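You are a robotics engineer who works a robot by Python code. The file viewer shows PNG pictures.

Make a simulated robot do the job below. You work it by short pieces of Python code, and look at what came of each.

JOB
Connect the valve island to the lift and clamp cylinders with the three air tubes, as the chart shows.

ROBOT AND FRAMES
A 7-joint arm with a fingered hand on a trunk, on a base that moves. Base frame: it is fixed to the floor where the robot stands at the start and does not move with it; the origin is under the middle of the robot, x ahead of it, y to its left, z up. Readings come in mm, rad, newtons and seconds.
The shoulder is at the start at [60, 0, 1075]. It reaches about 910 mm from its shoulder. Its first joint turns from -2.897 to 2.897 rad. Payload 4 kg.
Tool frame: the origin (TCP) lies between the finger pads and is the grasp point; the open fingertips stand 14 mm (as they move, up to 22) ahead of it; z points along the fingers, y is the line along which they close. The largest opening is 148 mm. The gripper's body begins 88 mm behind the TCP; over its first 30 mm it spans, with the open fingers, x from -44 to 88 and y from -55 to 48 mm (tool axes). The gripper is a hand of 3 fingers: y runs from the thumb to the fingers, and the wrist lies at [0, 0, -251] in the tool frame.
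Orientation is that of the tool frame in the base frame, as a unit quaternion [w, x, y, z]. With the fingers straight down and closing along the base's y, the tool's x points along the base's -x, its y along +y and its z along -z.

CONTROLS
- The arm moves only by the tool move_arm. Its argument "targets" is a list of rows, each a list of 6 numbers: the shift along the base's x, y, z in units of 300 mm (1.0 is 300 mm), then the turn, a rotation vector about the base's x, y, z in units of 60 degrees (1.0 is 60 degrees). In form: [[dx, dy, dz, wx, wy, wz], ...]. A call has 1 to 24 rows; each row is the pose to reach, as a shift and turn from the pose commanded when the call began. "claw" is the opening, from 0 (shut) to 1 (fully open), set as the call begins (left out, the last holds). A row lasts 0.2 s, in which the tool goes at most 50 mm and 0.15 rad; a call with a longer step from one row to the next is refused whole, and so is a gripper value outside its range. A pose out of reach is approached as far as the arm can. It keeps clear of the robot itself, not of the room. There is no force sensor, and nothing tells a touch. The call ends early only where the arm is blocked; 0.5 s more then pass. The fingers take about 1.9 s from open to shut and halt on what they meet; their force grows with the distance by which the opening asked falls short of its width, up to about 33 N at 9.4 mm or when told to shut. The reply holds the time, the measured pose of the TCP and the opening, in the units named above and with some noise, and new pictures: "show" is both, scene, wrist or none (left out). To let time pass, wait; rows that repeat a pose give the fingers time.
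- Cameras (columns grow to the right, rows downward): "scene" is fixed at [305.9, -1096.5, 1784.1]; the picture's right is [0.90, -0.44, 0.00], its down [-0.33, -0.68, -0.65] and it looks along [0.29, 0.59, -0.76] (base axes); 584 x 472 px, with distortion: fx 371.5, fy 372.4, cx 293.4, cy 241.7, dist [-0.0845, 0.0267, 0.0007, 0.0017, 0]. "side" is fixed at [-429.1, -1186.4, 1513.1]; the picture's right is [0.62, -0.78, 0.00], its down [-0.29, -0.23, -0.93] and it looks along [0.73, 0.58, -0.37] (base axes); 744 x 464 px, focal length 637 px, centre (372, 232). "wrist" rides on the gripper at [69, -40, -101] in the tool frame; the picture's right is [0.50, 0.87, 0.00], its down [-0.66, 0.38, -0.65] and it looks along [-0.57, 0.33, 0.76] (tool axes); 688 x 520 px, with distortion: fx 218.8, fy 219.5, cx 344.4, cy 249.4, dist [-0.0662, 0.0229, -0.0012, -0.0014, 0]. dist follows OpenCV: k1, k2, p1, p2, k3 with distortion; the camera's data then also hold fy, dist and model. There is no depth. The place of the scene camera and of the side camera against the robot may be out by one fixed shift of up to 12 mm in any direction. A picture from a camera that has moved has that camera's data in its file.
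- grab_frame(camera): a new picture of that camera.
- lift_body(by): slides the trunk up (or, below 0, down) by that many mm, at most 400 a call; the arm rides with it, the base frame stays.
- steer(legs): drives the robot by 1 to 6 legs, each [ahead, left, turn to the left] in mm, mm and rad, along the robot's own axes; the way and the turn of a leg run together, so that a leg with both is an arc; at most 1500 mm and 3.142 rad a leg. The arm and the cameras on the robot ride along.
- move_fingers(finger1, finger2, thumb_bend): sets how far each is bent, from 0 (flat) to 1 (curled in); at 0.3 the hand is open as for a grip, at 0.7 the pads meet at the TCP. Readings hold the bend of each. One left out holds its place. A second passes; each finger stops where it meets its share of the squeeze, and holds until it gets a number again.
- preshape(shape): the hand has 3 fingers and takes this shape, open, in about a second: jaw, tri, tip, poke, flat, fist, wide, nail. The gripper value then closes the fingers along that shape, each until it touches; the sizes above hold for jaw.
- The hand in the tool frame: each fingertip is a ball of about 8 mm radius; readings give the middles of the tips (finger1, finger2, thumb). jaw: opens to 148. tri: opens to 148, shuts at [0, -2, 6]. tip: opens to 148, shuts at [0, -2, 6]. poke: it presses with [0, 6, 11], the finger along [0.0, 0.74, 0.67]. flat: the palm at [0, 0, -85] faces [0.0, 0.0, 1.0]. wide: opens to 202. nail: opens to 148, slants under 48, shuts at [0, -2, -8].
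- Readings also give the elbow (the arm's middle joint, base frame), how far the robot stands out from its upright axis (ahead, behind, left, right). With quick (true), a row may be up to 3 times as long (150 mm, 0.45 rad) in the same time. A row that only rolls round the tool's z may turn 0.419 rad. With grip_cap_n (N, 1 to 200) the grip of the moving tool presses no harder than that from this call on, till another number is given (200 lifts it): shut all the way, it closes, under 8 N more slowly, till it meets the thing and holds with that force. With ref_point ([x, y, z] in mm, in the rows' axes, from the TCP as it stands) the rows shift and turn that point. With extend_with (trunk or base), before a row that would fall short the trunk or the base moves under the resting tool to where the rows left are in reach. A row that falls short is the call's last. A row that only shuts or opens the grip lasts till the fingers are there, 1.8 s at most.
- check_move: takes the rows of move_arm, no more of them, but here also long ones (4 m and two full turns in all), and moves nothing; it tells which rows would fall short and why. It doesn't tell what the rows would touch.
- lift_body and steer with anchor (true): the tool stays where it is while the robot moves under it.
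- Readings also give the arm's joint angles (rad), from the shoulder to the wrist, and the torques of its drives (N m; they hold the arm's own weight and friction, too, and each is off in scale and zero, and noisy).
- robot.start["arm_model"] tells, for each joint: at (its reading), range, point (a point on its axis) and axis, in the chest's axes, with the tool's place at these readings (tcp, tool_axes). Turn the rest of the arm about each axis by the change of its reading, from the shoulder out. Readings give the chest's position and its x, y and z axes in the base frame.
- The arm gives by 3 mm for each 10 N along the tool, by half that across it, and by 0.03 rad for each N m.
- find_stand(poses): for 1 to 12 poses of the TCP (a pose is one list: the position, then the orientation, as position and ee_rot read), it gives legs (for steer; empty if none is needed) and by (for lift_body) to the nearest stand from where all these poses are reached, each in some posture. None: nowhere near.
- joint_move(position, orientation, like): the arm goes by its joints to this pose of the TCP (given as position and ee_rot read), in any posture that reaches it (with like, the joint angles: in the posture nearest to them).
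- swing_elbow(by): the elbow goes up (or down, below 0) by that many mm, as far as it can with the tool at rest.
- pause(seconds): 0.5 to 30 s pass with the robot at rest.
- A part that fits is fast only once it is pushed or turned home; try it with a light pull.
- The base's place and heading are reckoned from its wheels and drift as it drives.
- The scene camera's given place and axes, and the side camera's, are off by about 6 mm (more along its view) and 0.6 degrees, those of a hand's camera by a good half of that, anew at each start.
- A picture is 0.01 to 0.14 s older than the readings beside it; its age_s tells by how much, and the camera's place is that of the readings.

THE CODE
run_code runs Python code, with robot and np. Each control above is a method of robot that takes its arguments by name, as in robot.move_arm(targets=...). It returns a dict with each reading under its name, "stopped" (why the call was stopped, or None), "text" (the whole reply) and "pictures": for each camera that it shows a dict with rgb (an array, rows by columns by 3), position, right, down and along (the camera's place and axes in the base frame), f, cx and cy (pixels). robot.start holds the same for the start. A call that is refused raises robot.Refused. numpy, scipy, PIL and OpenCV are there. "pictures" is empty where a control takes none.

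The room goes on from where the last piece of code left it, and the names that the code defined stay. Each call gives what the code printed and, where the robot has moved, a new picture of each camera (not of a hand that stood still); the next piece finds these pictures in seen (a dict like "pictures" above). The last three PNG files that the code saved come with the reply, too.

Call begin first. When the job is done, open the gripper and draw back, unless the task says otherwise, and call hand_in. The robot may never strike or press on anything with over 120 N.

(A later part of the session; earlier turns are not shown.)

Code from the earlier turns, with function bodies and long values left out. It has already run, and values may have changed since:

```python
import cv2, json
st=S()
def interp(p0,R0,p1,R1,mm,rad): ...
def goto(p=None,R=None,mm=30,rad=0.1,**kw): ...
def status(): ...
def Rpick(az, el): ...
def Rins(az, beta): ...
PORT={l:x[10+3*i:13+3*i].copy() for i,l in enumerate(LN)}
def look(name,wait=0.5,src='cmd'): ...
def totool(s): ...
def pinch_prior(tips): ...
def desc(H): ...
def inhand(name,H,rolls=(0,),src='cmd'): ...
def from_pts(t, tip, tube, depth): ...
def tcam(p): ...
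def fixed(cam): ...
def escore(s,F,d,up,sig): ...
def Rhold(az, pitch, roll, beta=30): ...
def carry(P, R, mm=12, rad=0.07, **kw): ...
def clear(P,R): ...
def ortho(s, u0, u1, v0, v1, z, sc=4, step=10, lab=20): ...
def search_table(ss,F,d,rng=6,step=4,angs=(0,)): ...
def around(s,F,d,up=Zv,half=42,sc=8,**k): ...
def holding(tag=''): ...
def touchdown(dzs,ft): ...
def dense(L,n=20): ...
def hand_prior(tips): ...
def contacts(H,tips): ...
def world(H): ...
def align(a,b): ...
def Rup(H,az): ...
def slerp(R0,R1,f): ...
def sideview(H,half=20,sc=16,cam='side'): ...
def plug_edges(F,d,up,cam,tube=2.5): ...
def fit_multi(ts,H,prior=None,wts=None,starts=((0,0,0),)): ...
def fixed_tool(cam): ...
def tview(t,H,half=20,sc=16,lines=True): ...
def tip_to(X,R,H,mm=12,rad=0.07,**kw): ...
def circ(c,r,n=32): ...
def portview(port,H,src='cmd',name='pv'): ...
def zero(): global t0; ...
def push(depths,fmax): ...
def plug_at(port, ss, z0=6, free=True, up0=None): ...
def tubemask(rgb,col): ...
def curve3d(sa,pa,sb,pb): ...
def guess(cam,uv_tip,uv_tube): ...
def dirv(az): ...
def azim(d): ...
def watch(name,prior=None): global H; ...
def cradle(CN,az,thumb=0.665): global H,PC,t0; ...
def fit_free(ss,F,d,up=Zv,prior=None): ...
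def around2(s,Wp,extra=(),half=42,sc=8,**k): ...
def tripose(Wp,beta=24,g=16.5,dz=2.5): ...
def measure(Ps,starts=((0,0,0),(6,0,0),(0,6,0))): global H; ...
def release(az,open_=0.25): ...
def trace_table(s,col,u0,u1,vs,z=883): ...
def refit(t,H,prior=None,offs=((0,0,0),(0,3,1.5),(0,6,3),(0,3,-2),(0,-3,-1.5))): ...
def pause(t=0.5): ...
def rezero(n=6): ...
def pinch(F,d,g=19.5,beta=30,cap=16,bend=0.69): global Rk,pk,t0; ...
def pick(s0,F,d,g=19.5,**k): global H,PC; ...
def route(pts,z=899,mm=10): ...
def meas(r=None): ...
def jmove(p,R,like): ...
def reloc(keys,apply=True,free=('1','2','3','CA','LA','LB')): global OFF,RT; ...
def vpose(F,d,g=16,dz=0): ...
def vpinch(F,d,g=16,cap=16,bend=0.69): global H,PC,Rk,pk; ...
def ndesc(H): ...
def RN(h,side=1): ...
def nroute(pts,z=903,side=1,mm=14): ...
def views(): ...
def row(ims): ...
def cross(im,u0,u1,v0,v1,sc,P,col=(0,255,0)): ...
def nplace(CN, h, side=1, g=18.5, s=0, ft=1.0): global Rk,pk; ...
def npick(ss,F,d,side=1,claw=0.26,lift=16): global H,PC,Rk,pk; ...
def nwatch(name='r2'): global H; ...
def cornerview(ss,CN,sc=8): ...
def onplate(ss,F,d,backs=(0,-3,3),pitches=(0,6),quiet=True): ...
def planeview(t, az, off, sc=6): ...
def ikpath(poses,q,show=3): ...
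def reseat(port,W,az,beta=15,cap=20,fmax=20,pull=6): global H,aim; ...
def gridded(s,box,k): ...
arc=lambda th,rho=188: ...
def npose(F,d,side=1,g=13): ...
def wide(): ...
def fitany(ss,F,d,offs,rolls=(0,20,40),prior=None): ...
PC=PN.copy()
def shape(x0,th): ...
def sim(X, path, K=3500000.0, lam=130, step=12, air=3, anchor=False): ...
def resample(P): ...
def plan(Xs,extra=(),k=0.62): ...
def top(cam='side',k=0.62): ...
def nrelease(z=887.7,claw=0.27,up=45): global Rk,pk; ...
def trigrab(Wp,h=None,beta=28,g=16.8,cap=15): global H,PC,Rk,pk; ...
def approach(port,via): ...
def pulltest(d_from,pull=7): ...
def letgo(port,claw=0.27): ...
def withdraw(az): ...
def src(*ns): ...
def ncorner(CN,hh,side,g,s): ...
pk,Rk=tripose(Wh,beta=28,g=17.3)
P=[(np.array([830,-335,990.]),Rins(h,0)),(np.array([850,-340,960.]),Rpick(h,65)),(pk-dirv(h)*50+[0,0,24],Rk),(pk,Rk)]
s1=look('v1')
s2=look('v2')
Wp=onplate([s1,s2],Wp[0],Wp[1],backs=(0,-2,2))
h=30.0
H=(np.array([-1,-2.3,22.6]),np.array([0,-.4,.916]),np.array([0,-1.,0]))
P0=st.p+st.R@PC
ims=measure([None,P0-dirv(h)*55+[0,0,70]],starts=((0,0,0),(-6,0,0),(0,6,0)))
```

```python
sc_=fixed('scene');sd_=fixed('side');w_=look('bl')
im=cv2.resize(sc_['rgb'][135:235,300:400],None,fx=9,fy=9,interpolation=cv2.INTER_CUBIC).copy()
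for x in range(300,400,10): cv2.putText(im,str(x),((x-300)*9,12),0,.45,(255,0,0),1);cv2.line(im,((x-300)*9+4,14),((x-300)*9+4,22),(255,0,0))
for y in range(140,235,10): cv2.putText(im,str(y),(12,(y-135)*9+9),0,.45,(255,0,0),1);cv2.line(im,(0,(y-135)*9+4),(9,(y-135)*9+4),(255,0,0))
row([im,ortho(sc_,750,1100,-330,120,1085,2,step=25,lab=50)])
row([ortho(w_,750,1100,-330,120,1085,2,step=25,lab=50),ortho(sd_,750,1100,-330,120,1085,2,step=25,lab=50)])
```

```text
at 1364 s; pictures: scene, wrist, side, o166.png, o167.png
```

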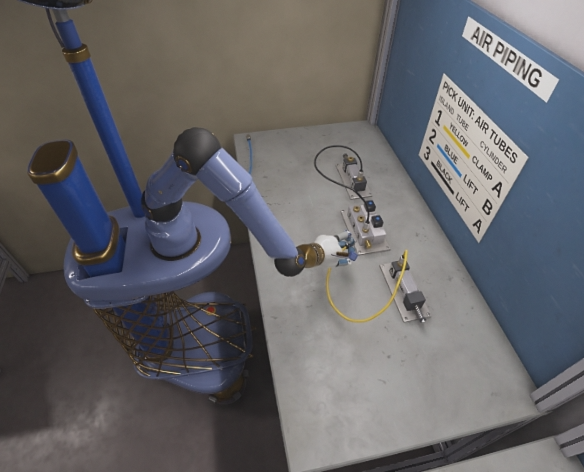

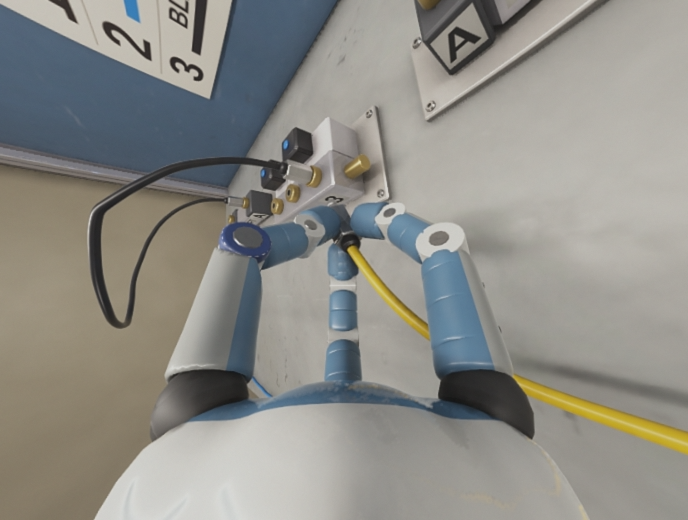

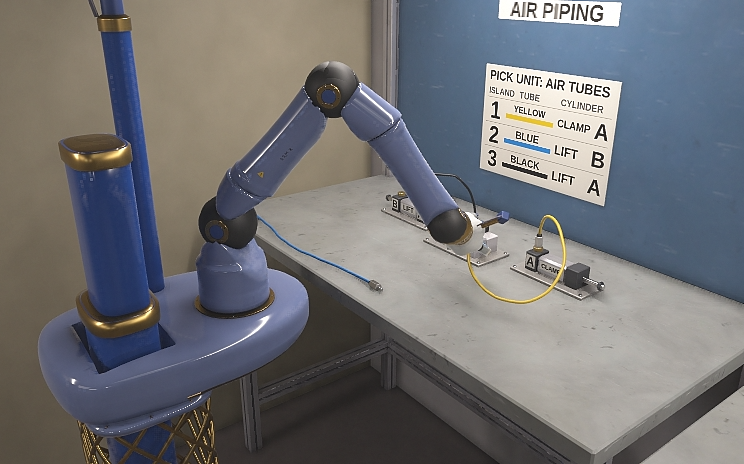

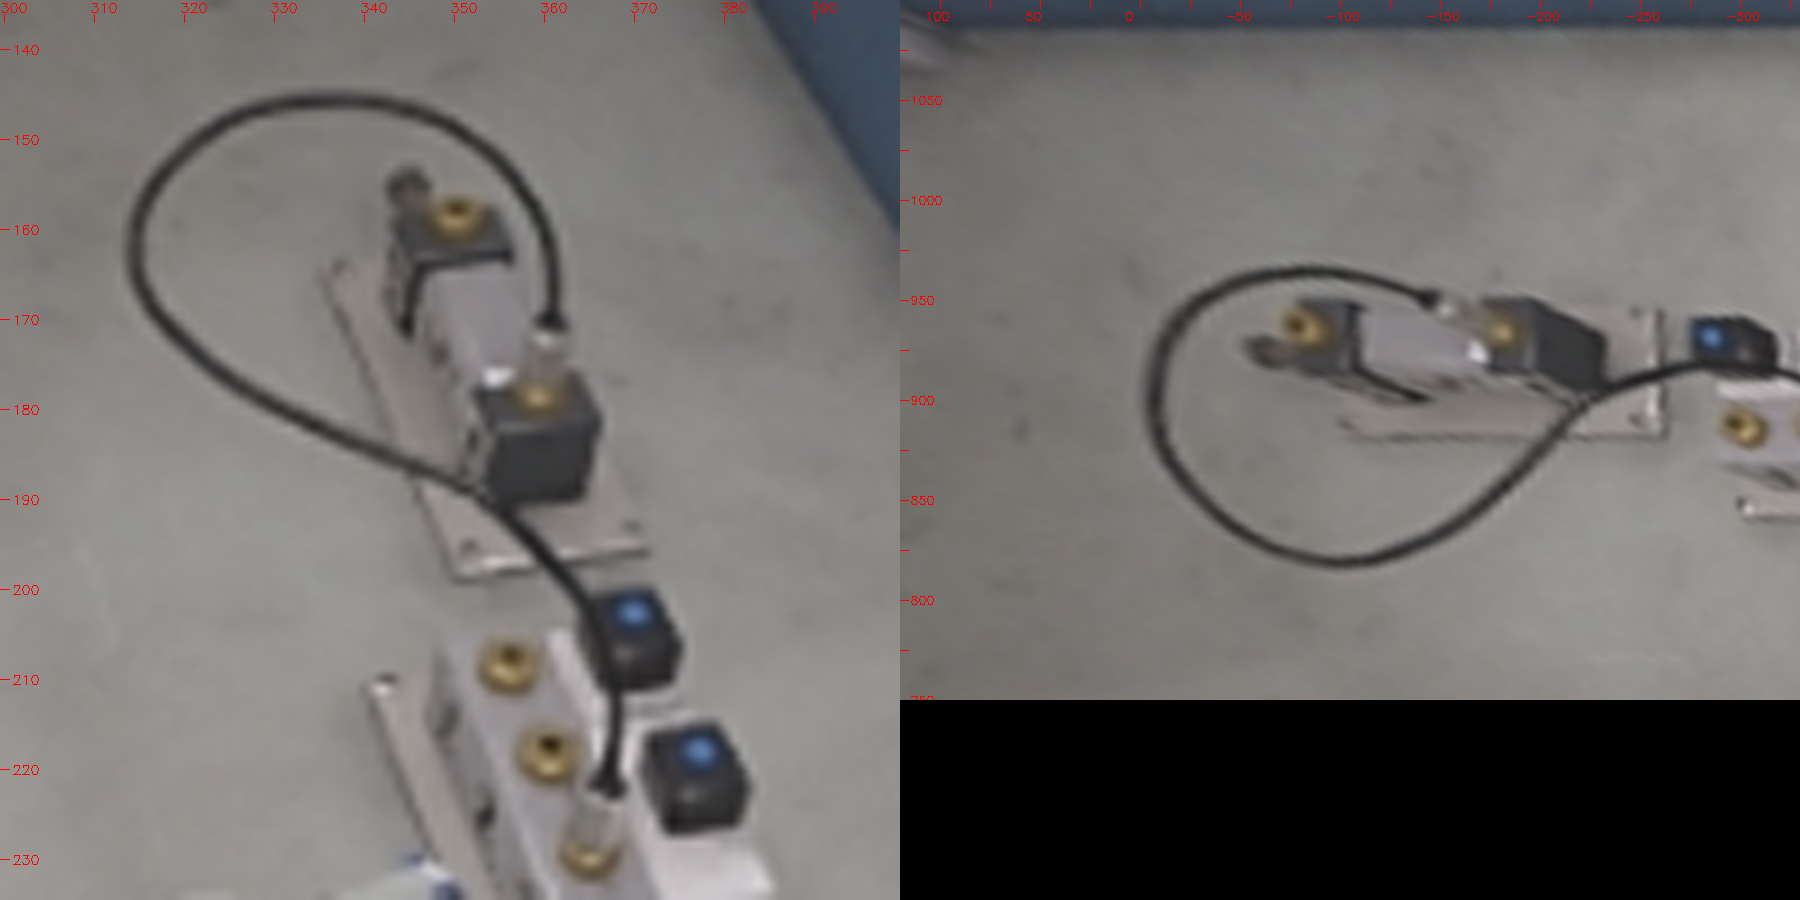

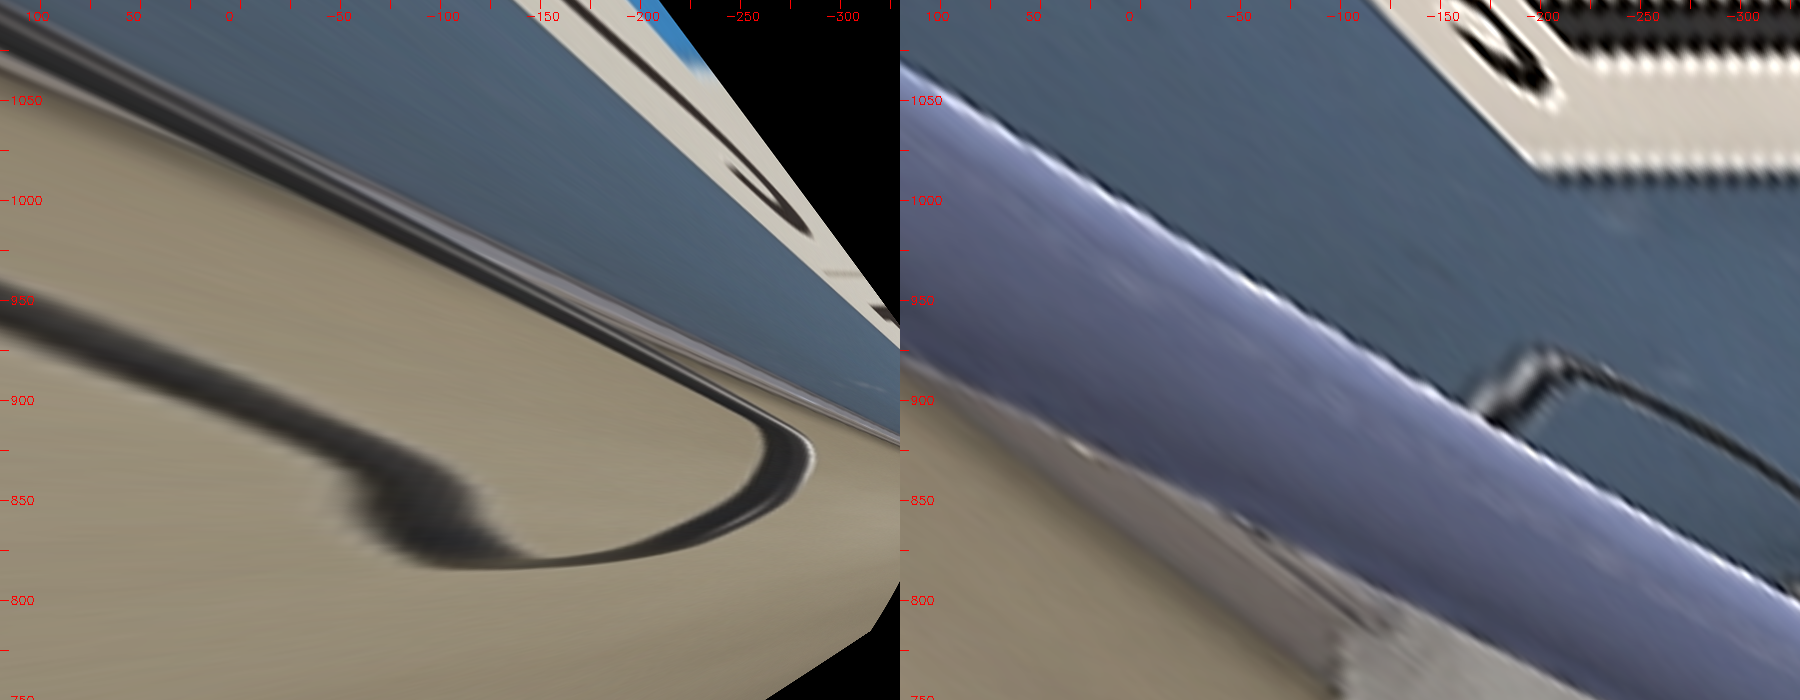

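```python
az=120
PP=[((850,-360,1010),Rpick(h,60)),((860,-350,1070),Rins(h+15,0)),((880,-330,1110),Rins(85,12))]
way=[];a=(st.p,st.R)
for P_,R_ in PP+[((900,-290,1150),Rup(H,az)),((952,-160,1150),Rup(H,az)),((952,-160,970),Rup(H,az))]:
    b=(np.array(P_,float)-R_@PC,R_);way+=interp(*a,*b,30,0.15);a=b
qs=ikpath(way,np.array(st.r['joint angles']))
for P_,R_ in PP:
    carry(P_,R_);print(st.r['fingertips'])
im=watch('r5','3');row([im]+views())
```

```text
0 [ 859. -341.  985.] [0.83 0.51 0.15 1.95 1.3  0.85 0.89] 0.0
3 [ 849. -361. 1016.] [0.69 0.41 0.12 1.72 0.57 0.85 1.67] 0.0
6 [ 858. -352. 1061.] [0.48 0.5  0.11 1.34 0.07 1.24 2.  ] 0.0
9 [ 869. -340. 1092.] [ 0.35  0.57  0.1   1.12 -0.14  1.45  1.82] 0.0
12 [ 880. -327. 1115.] [ 0.26  0.56  0.1   1.07 -0.26  1.49  1.49] 0.0
15 [ 891. -303. 1139.] [ 0.19  0.46  0.1   1.19 -0.35  1.36  1.24] 0.0
18 [ 908. -260. 1155.] [ 0.09  0.43  0.11  1.22 -0.4   1.3   1.11] 0.0
21 [ 939. -182. 1155.] [-0.06  0.56  0.11  1.01 -0.44  1.43  1.23] 0.0
24 [ 950. -156. 1095.] [-0.11  0.6   0.12  1.12 -0.46  1.31  1.33] 0.0
27 [ 950. -156. 1005.] [-0.1   0.65  0.12  1.31 -0.51  1.09  1.45] 0.0
28 [ 950. -156.  975.] [-0.1   0.68  0.11  1.36 -0.53  1.02  1.49] 0.0
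[[12.3, 6.7, 4.9], [-12.8, 7.9, 5.3], [-1.3, -11.2, 5.5]]
[[12.3, 6.7, 4.9], [-12.8, 7.9, 5.3], [-1.3, -11.2, 5.5]]
[[12.3, 6.7, 4.9], [-12.8, 7.9, 5.3], [-0.3, -10.9, 3.9]]
r5 score 8.3 F [-0.6 -4.1 22.9] d [ 0.008 -0.349  0.937] beta 20.4 side 0.4 tip [-0.4 -9.2 36.5] [(13.6, -20.5), (13.1, -20.8), (13.0, -15.4)] [[12.3, 6.7, 4.9], [-12.8, 7.9, 5.3], [-0.3, -10.9, 3.9]]
at 1372 s; pictures: scene, wrist, side, o168.png
```

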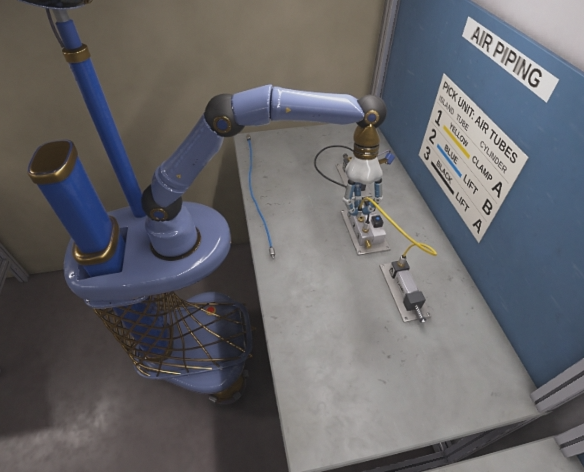

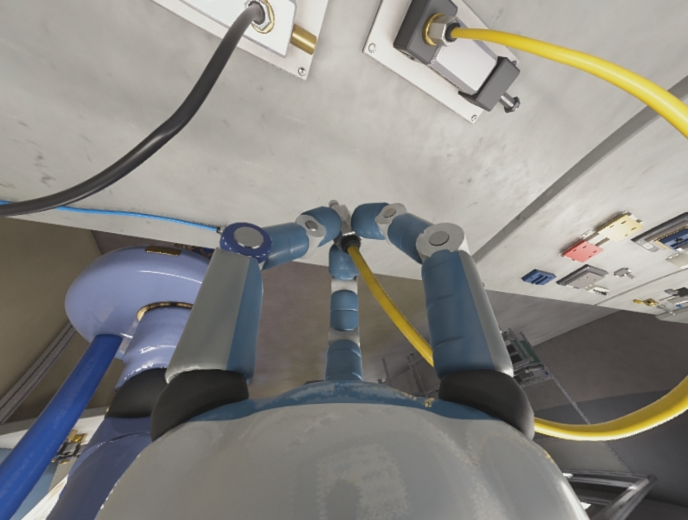

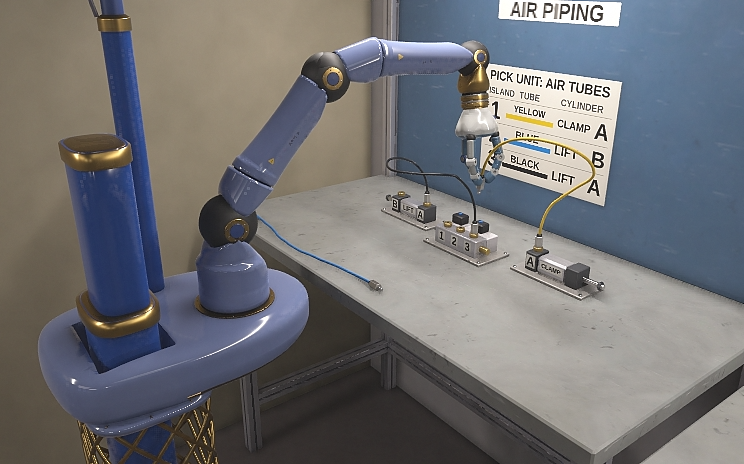

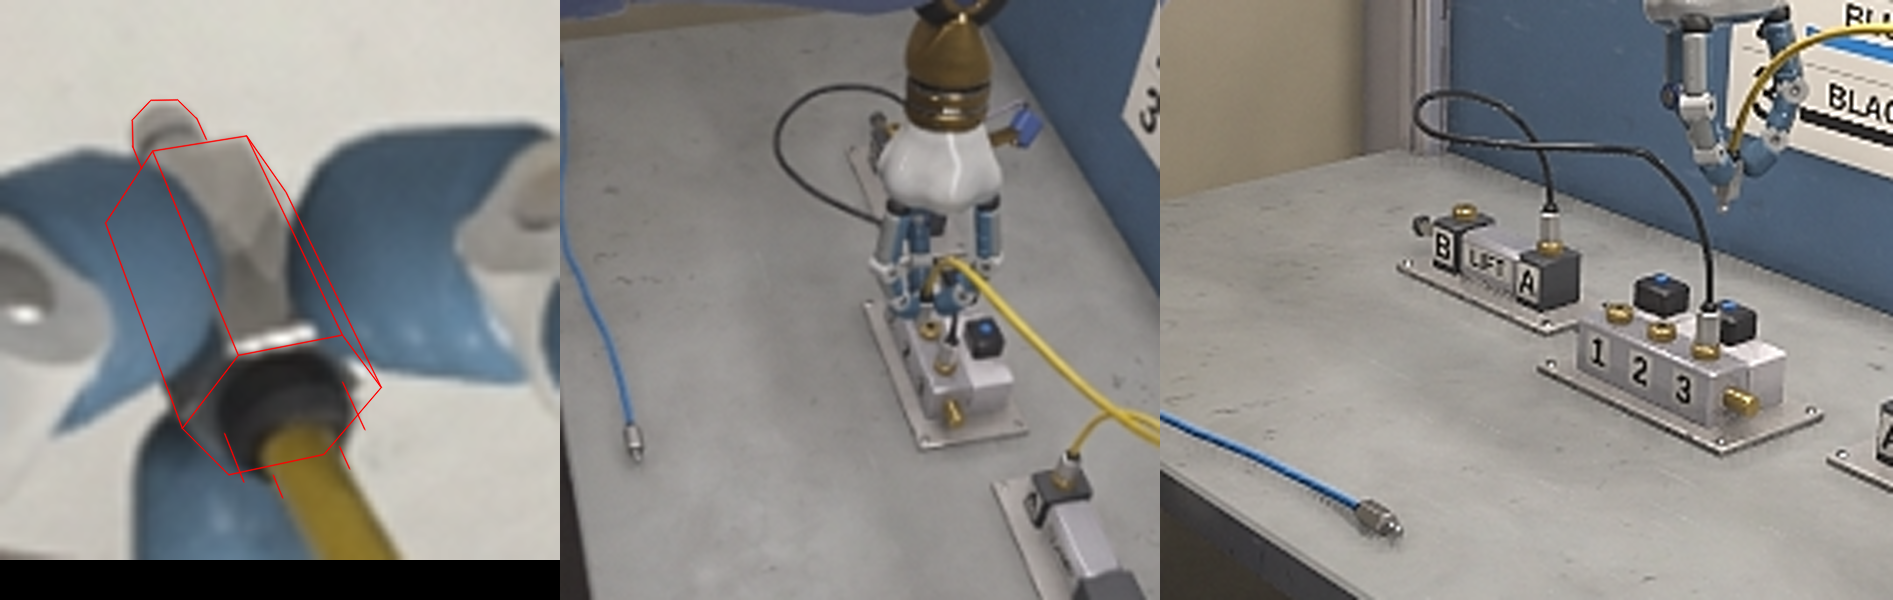

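```python
carry((880,-330,1140),Rup(H,az))
ims=measure([None,(860,-300,1160)],starts=((0,0,0),(-6,0,0),(6,0,0),(0,6,0)));print(desc(H));row(ims)
Ri=Rup(H,az)
carry((945,-160,1160),Ri);s=look('a1')
row(views())
```

```text
7.78 F [-0.7 -3.2 23. ] d [ 0.013 -0.33   0.944] beta 19.3 side 0.7 tip [-0.5 -8.  36.7]
   7.94 F [-1.3 -3.3 25. ] d [-0.017 -0.3    0.954] beta 17.5 side -1.0 tip [-1.5 -7.6 38.8]
   7.78 F [-0.7 -3.2 23.1] d [ 0.01  -0.331  0.944] beta 19.3 side 0.6 tip [-0.6 -8.  36.8]
   7.79 F [-0.8 -3.2 23.1] d [ 0.012 -0.331  0.944] beta 19.3 side 0.7 tip [-0.6 -8.  36.7]
[(13.7, -22.4), (12.8, -21.9), (12.4, -17.8)] [[12.3, 6.7, 4.9], [-12.8, 7.9, 5.3], [-0.4, -9.8, 4.3]]
F [-1.3 -3.3 25. ] d [-0.017 -0.3    0.954] beta 17.5 side -1.0 tip [-1.5 -7.6 38.8]
at 1383 s; pictures: scene, wrist, side, o169.png, o170.png
```

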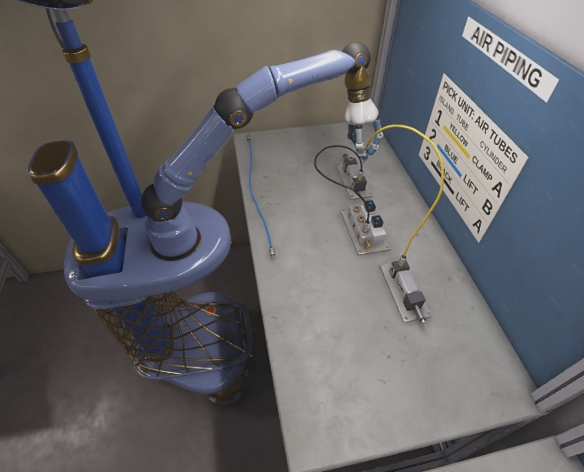

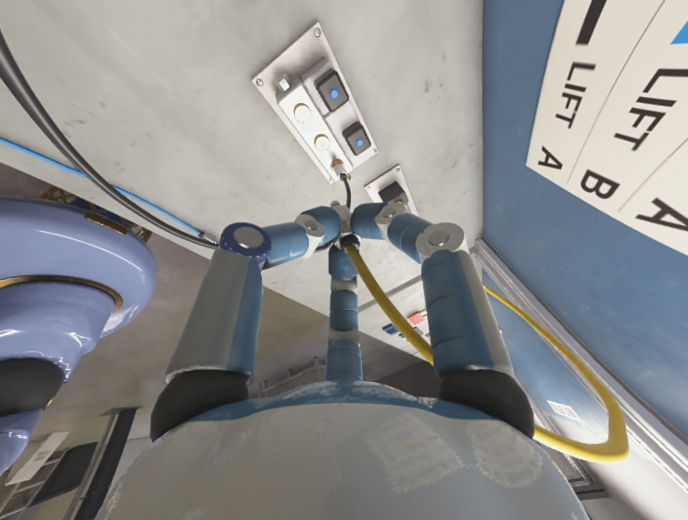

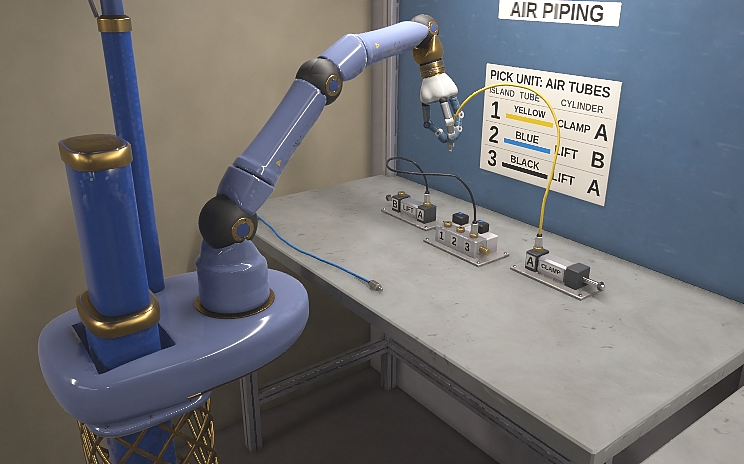

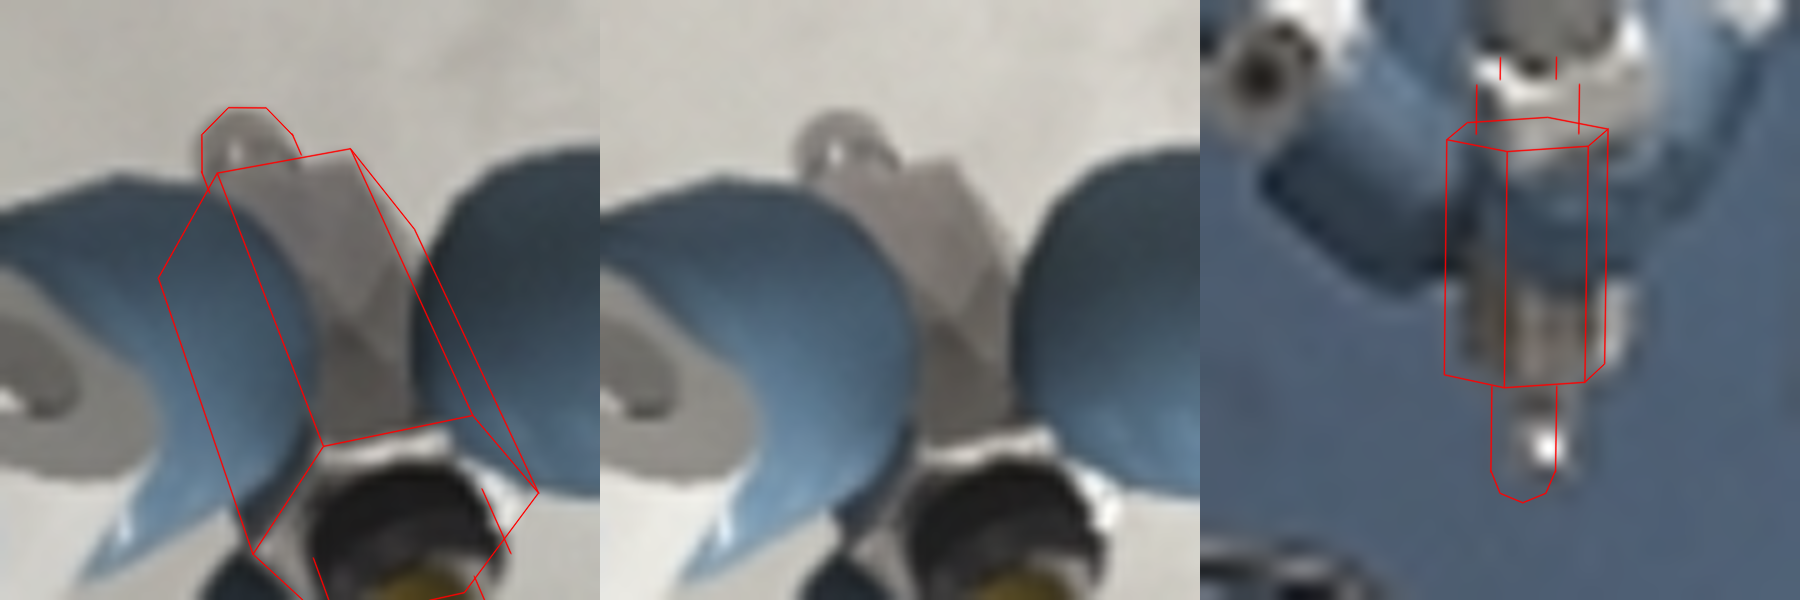

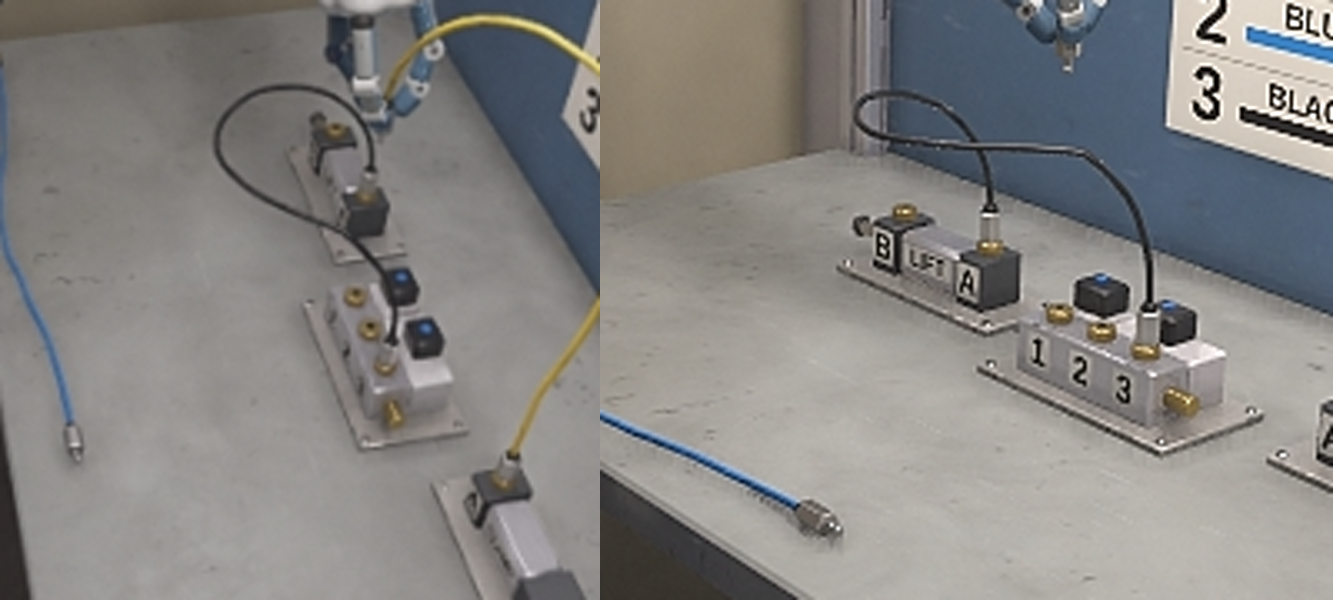

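```python
d_=np.array([0.004,-0.322,0.947]);d_/=np.linalg.norm(d_);H=(np.array([-0.9,-3.2,23.6]),d_,H[2])
Ri=Rup(H,az);port='1'
tip_to(PORT[port]+[0,0,110],Ri,H,mm=14);row(views())
approach(port,PORT[port]+[0,0,60])
```

```text
t 1389.9 p [ 949.8 -154.9  984.6] err [-0.4  0.9  0.3] rot err deg [ 0.19  0.12 -0.17] 
 q [-0.145, 0.7, -0.003, 1.258, -0.335, 1.087, 1.325] elbow [ 605. -128. 1311.] 
 open 15.5 [0.68, 0.67, 0.67] [[11.9, 5.7, 5.8], [-13.4, 7.2, 4.1], [0.2, -11.2, 4.4]]
[[-1.13 -0.19  0.46  0.19  0.12 -0.17]
 [-0.39  0.94  0.26  0.19  0.12 -0.17]]
at 1390 s; pictures: scene, wrist, side, o171.png, o172.png, o173.png
```

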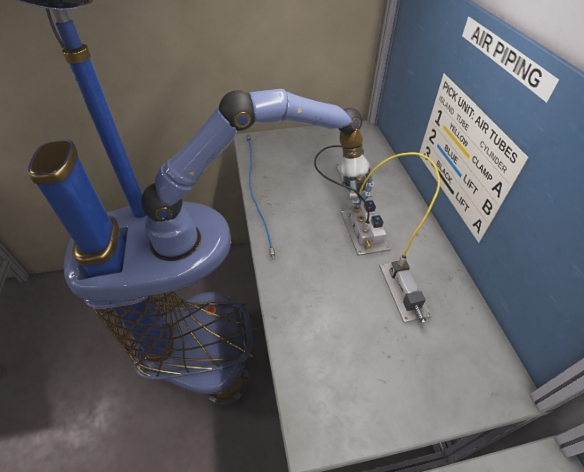

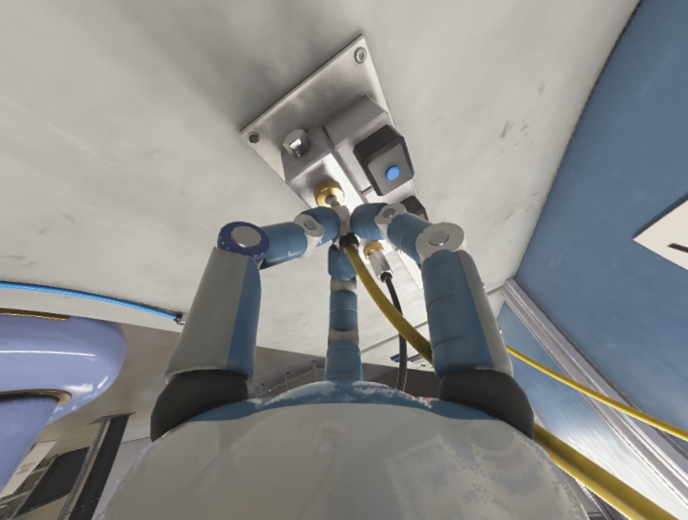

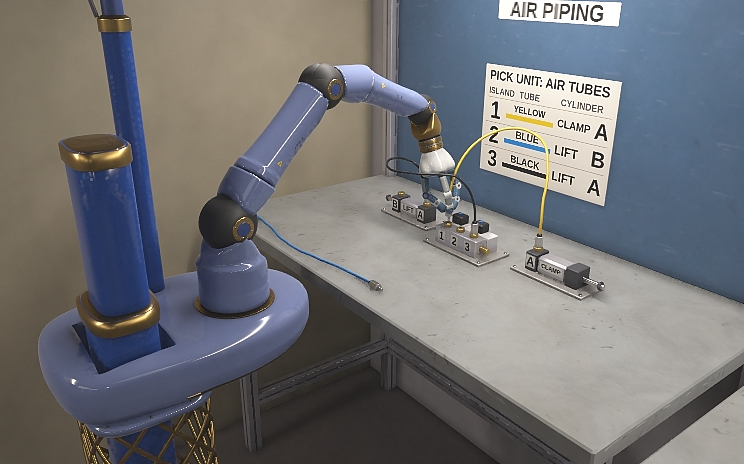

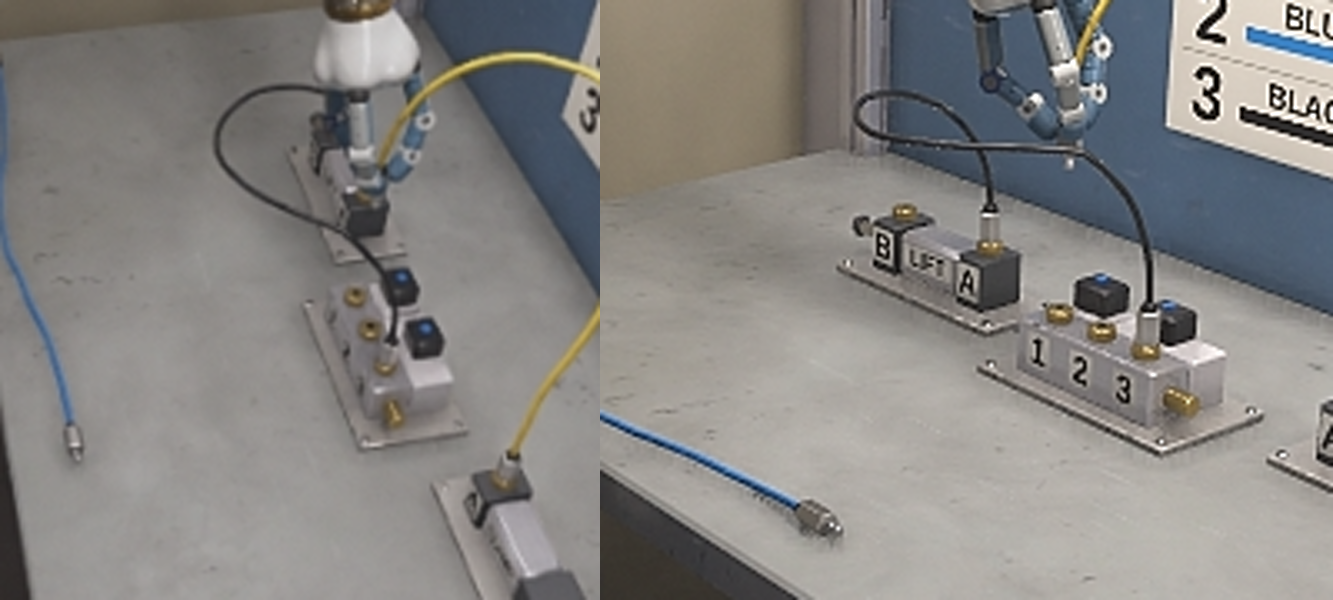

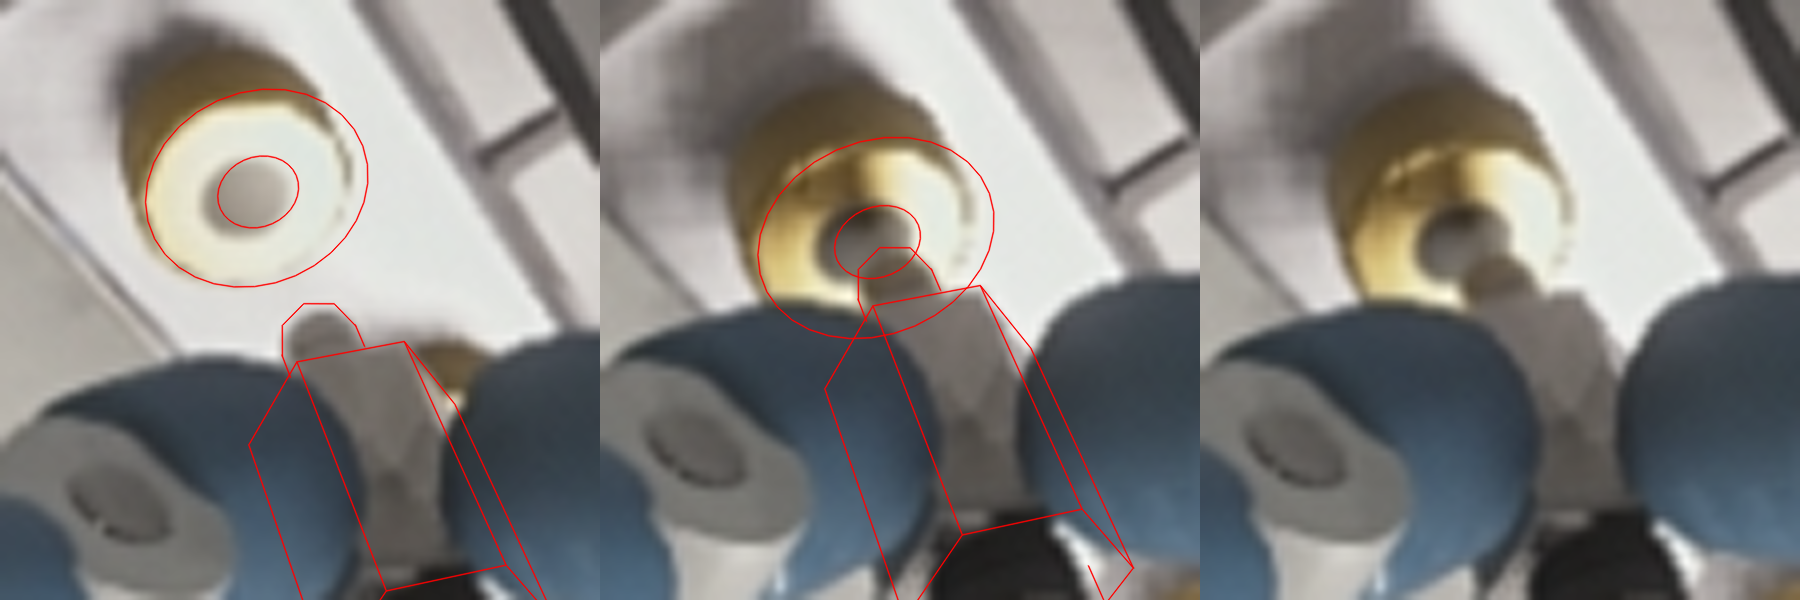

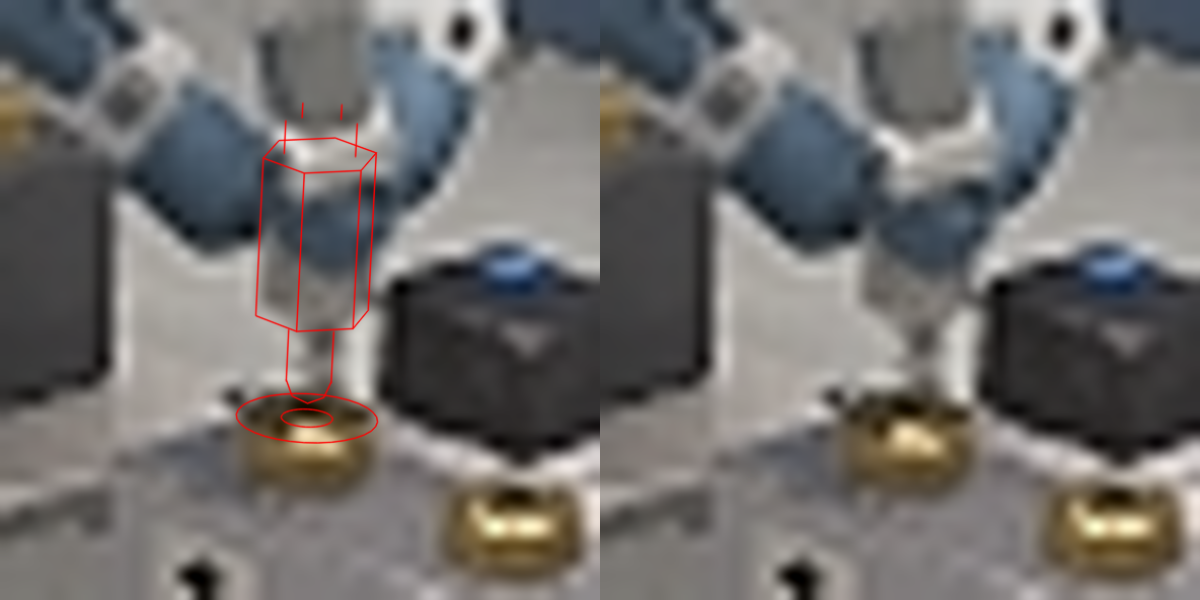

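```python
aim=PORT[port]+np.array([-1.2,0.9,0])
tip_to(aim+[0,0,3],Ri,H);zero()
dp=push([0,2,4,6,8],4.5)
b=portview(port,H);row([b[0],b[1],b[3]])
```

```text
depth 0 F [ 0.1 -0.1  0. ] err [-0.8  0.9  0.3] [[11.0, 5.9, 4.2], [-13.4, 7.3, 5.2], [0.3, -11.6, 5.5]]
depth 2 F [ 0.1 -0.1 -0. ] err [-0.7 -0.1  1.3] [[11.7, 5.6, 5.6], [-13.4, 7.3, 5.2], [0.3, -11.6, 5.5]]
depth 4 F [-0.5  1.5  0.7] err [-0.3  2.3  1.7] [[11.7, 5.6, 5.6], [-13.4, 7.3, 5.2], [0.3, -11.6, 5.5]]
depth 6 F [-0.4  1.3  2.5] err [-0.8  1.8  2.2] [[11.7, 5.6, 5.6], [-13.4, 7.3, 5.2], [-0.4, -11.9, 5.5]]
depth 8 F [-0.2  1.5  4.6] err [-0.9  0.9  3.4] [[11.7, 5.6, 5.6], [-13.4, 7.3, 5.2], [-0.4, -11.9, 5.5]]
at 1398 s; pictures: scene, wrist, side, o174.png
```

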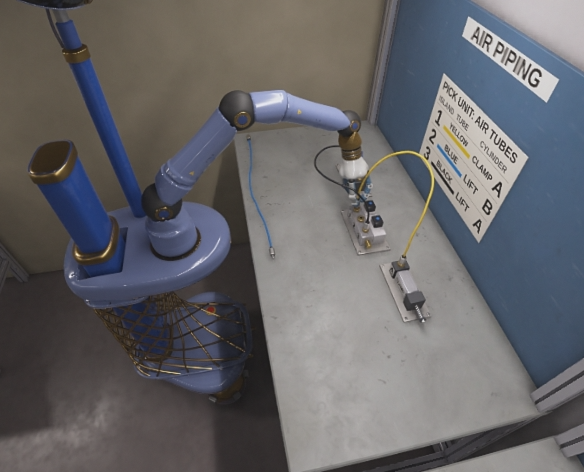

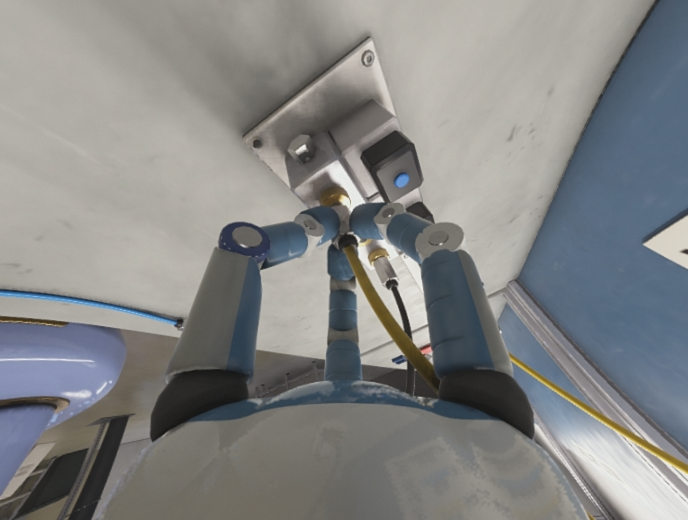

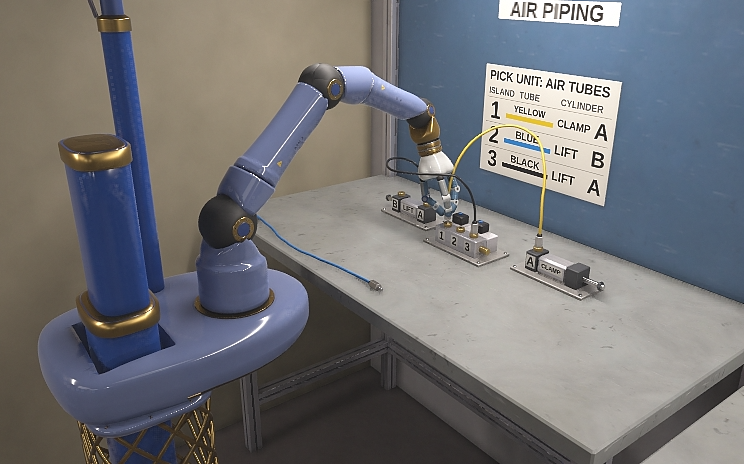

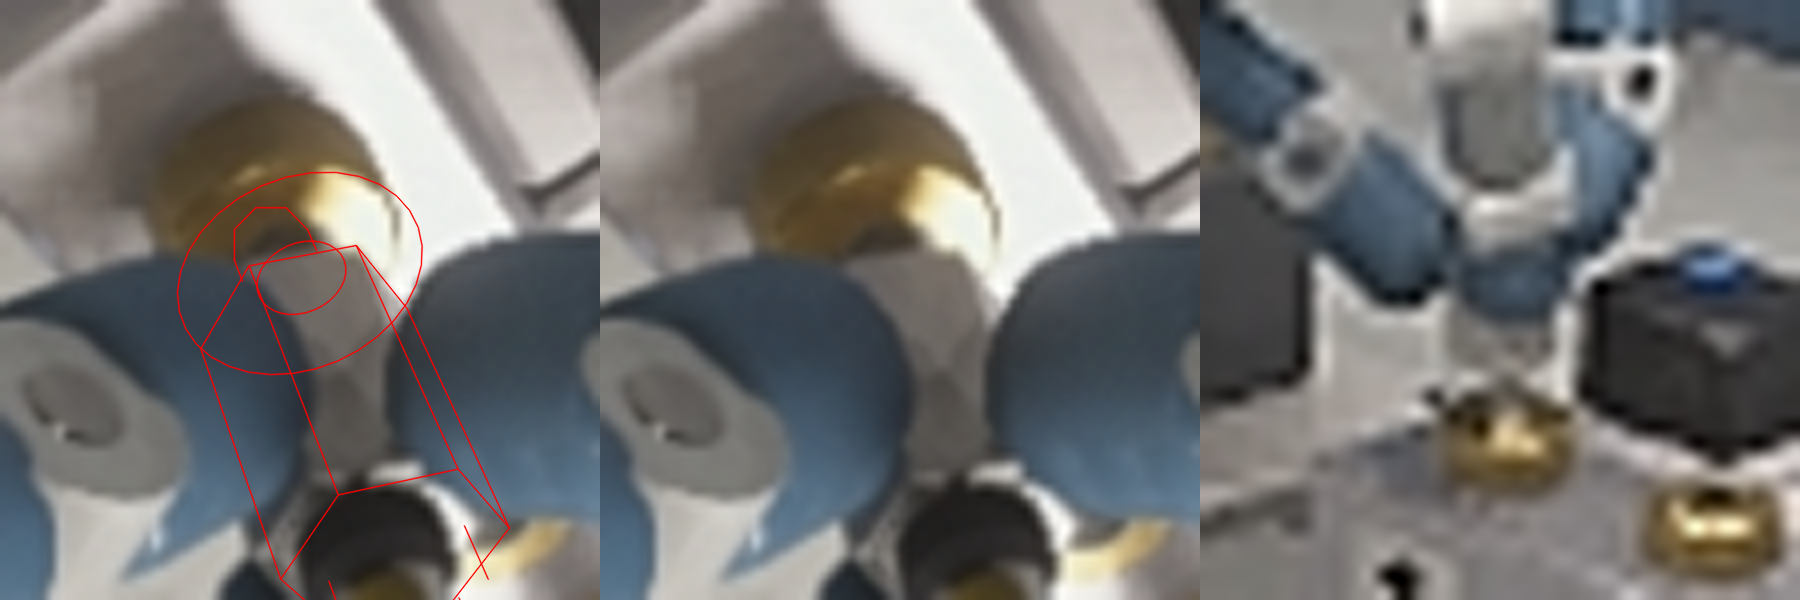

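```python
aim=aim+[-0.4,1.5,0]
dp=push([5,4,5,6,7,8,9],6)
b=portview(port,H);row([b[0],b[1],b[3]])
```

```text
depth 5 F [-0.4 -0.5 -0.6] err [-0.2  0.4  1.5] [[11.7, 5.6, 5.6], [-13.4, 7.3, 5.2], [0.3, -10.9, 5.5]]
depth 4 F [-0.4 -0.3 -0.4] err [-0.2  1.2  1.8] [[11.7, 5.6, 5.6], [-13.4, 7.3, 5.2], [0.3, -10.9, 5.5]]
depth 5 F [-0.4 -0.1  0.9] err [-0.2  1.3  2.7] [[11.7, 5.6, 5.6], [-13.4, 7.3, 5.2], [0.3, -10.9, 5.5]]
depth 6 F [-0.2 -0.2  2.8] err [-0.4  1.5  2.8] [[11.7, 5.6, 5.6], [-13.4, 7.3, 5.2], [0.3, -10.4, 4.1]]
depth 7 F [-0.1 -0.2  4.1] err [-0.8  1.6  3.1] [[11.7, 5.6, 5.6], [-13.4, 7.3, 5.2], [0.3, -10.4, 4.1]]
depth 8 F [-0.1 -0.4  5.2] err [-0.9  1.7  3.8] [[11.7, 5.6, 5.6], [-13.4, 7.3, 5.2], [0.3, -10.4, 4.1]]
depth 9 F [ 0.  -0.4  6.6] err [-2.   1.   2.6] [[11.7, 5.6, 5.6], [-13.4, 7.3, 5.2], [0.3, -10.4, 4.1]]
at 1406 s; pictures: scene, wrist, side, o175.png
```

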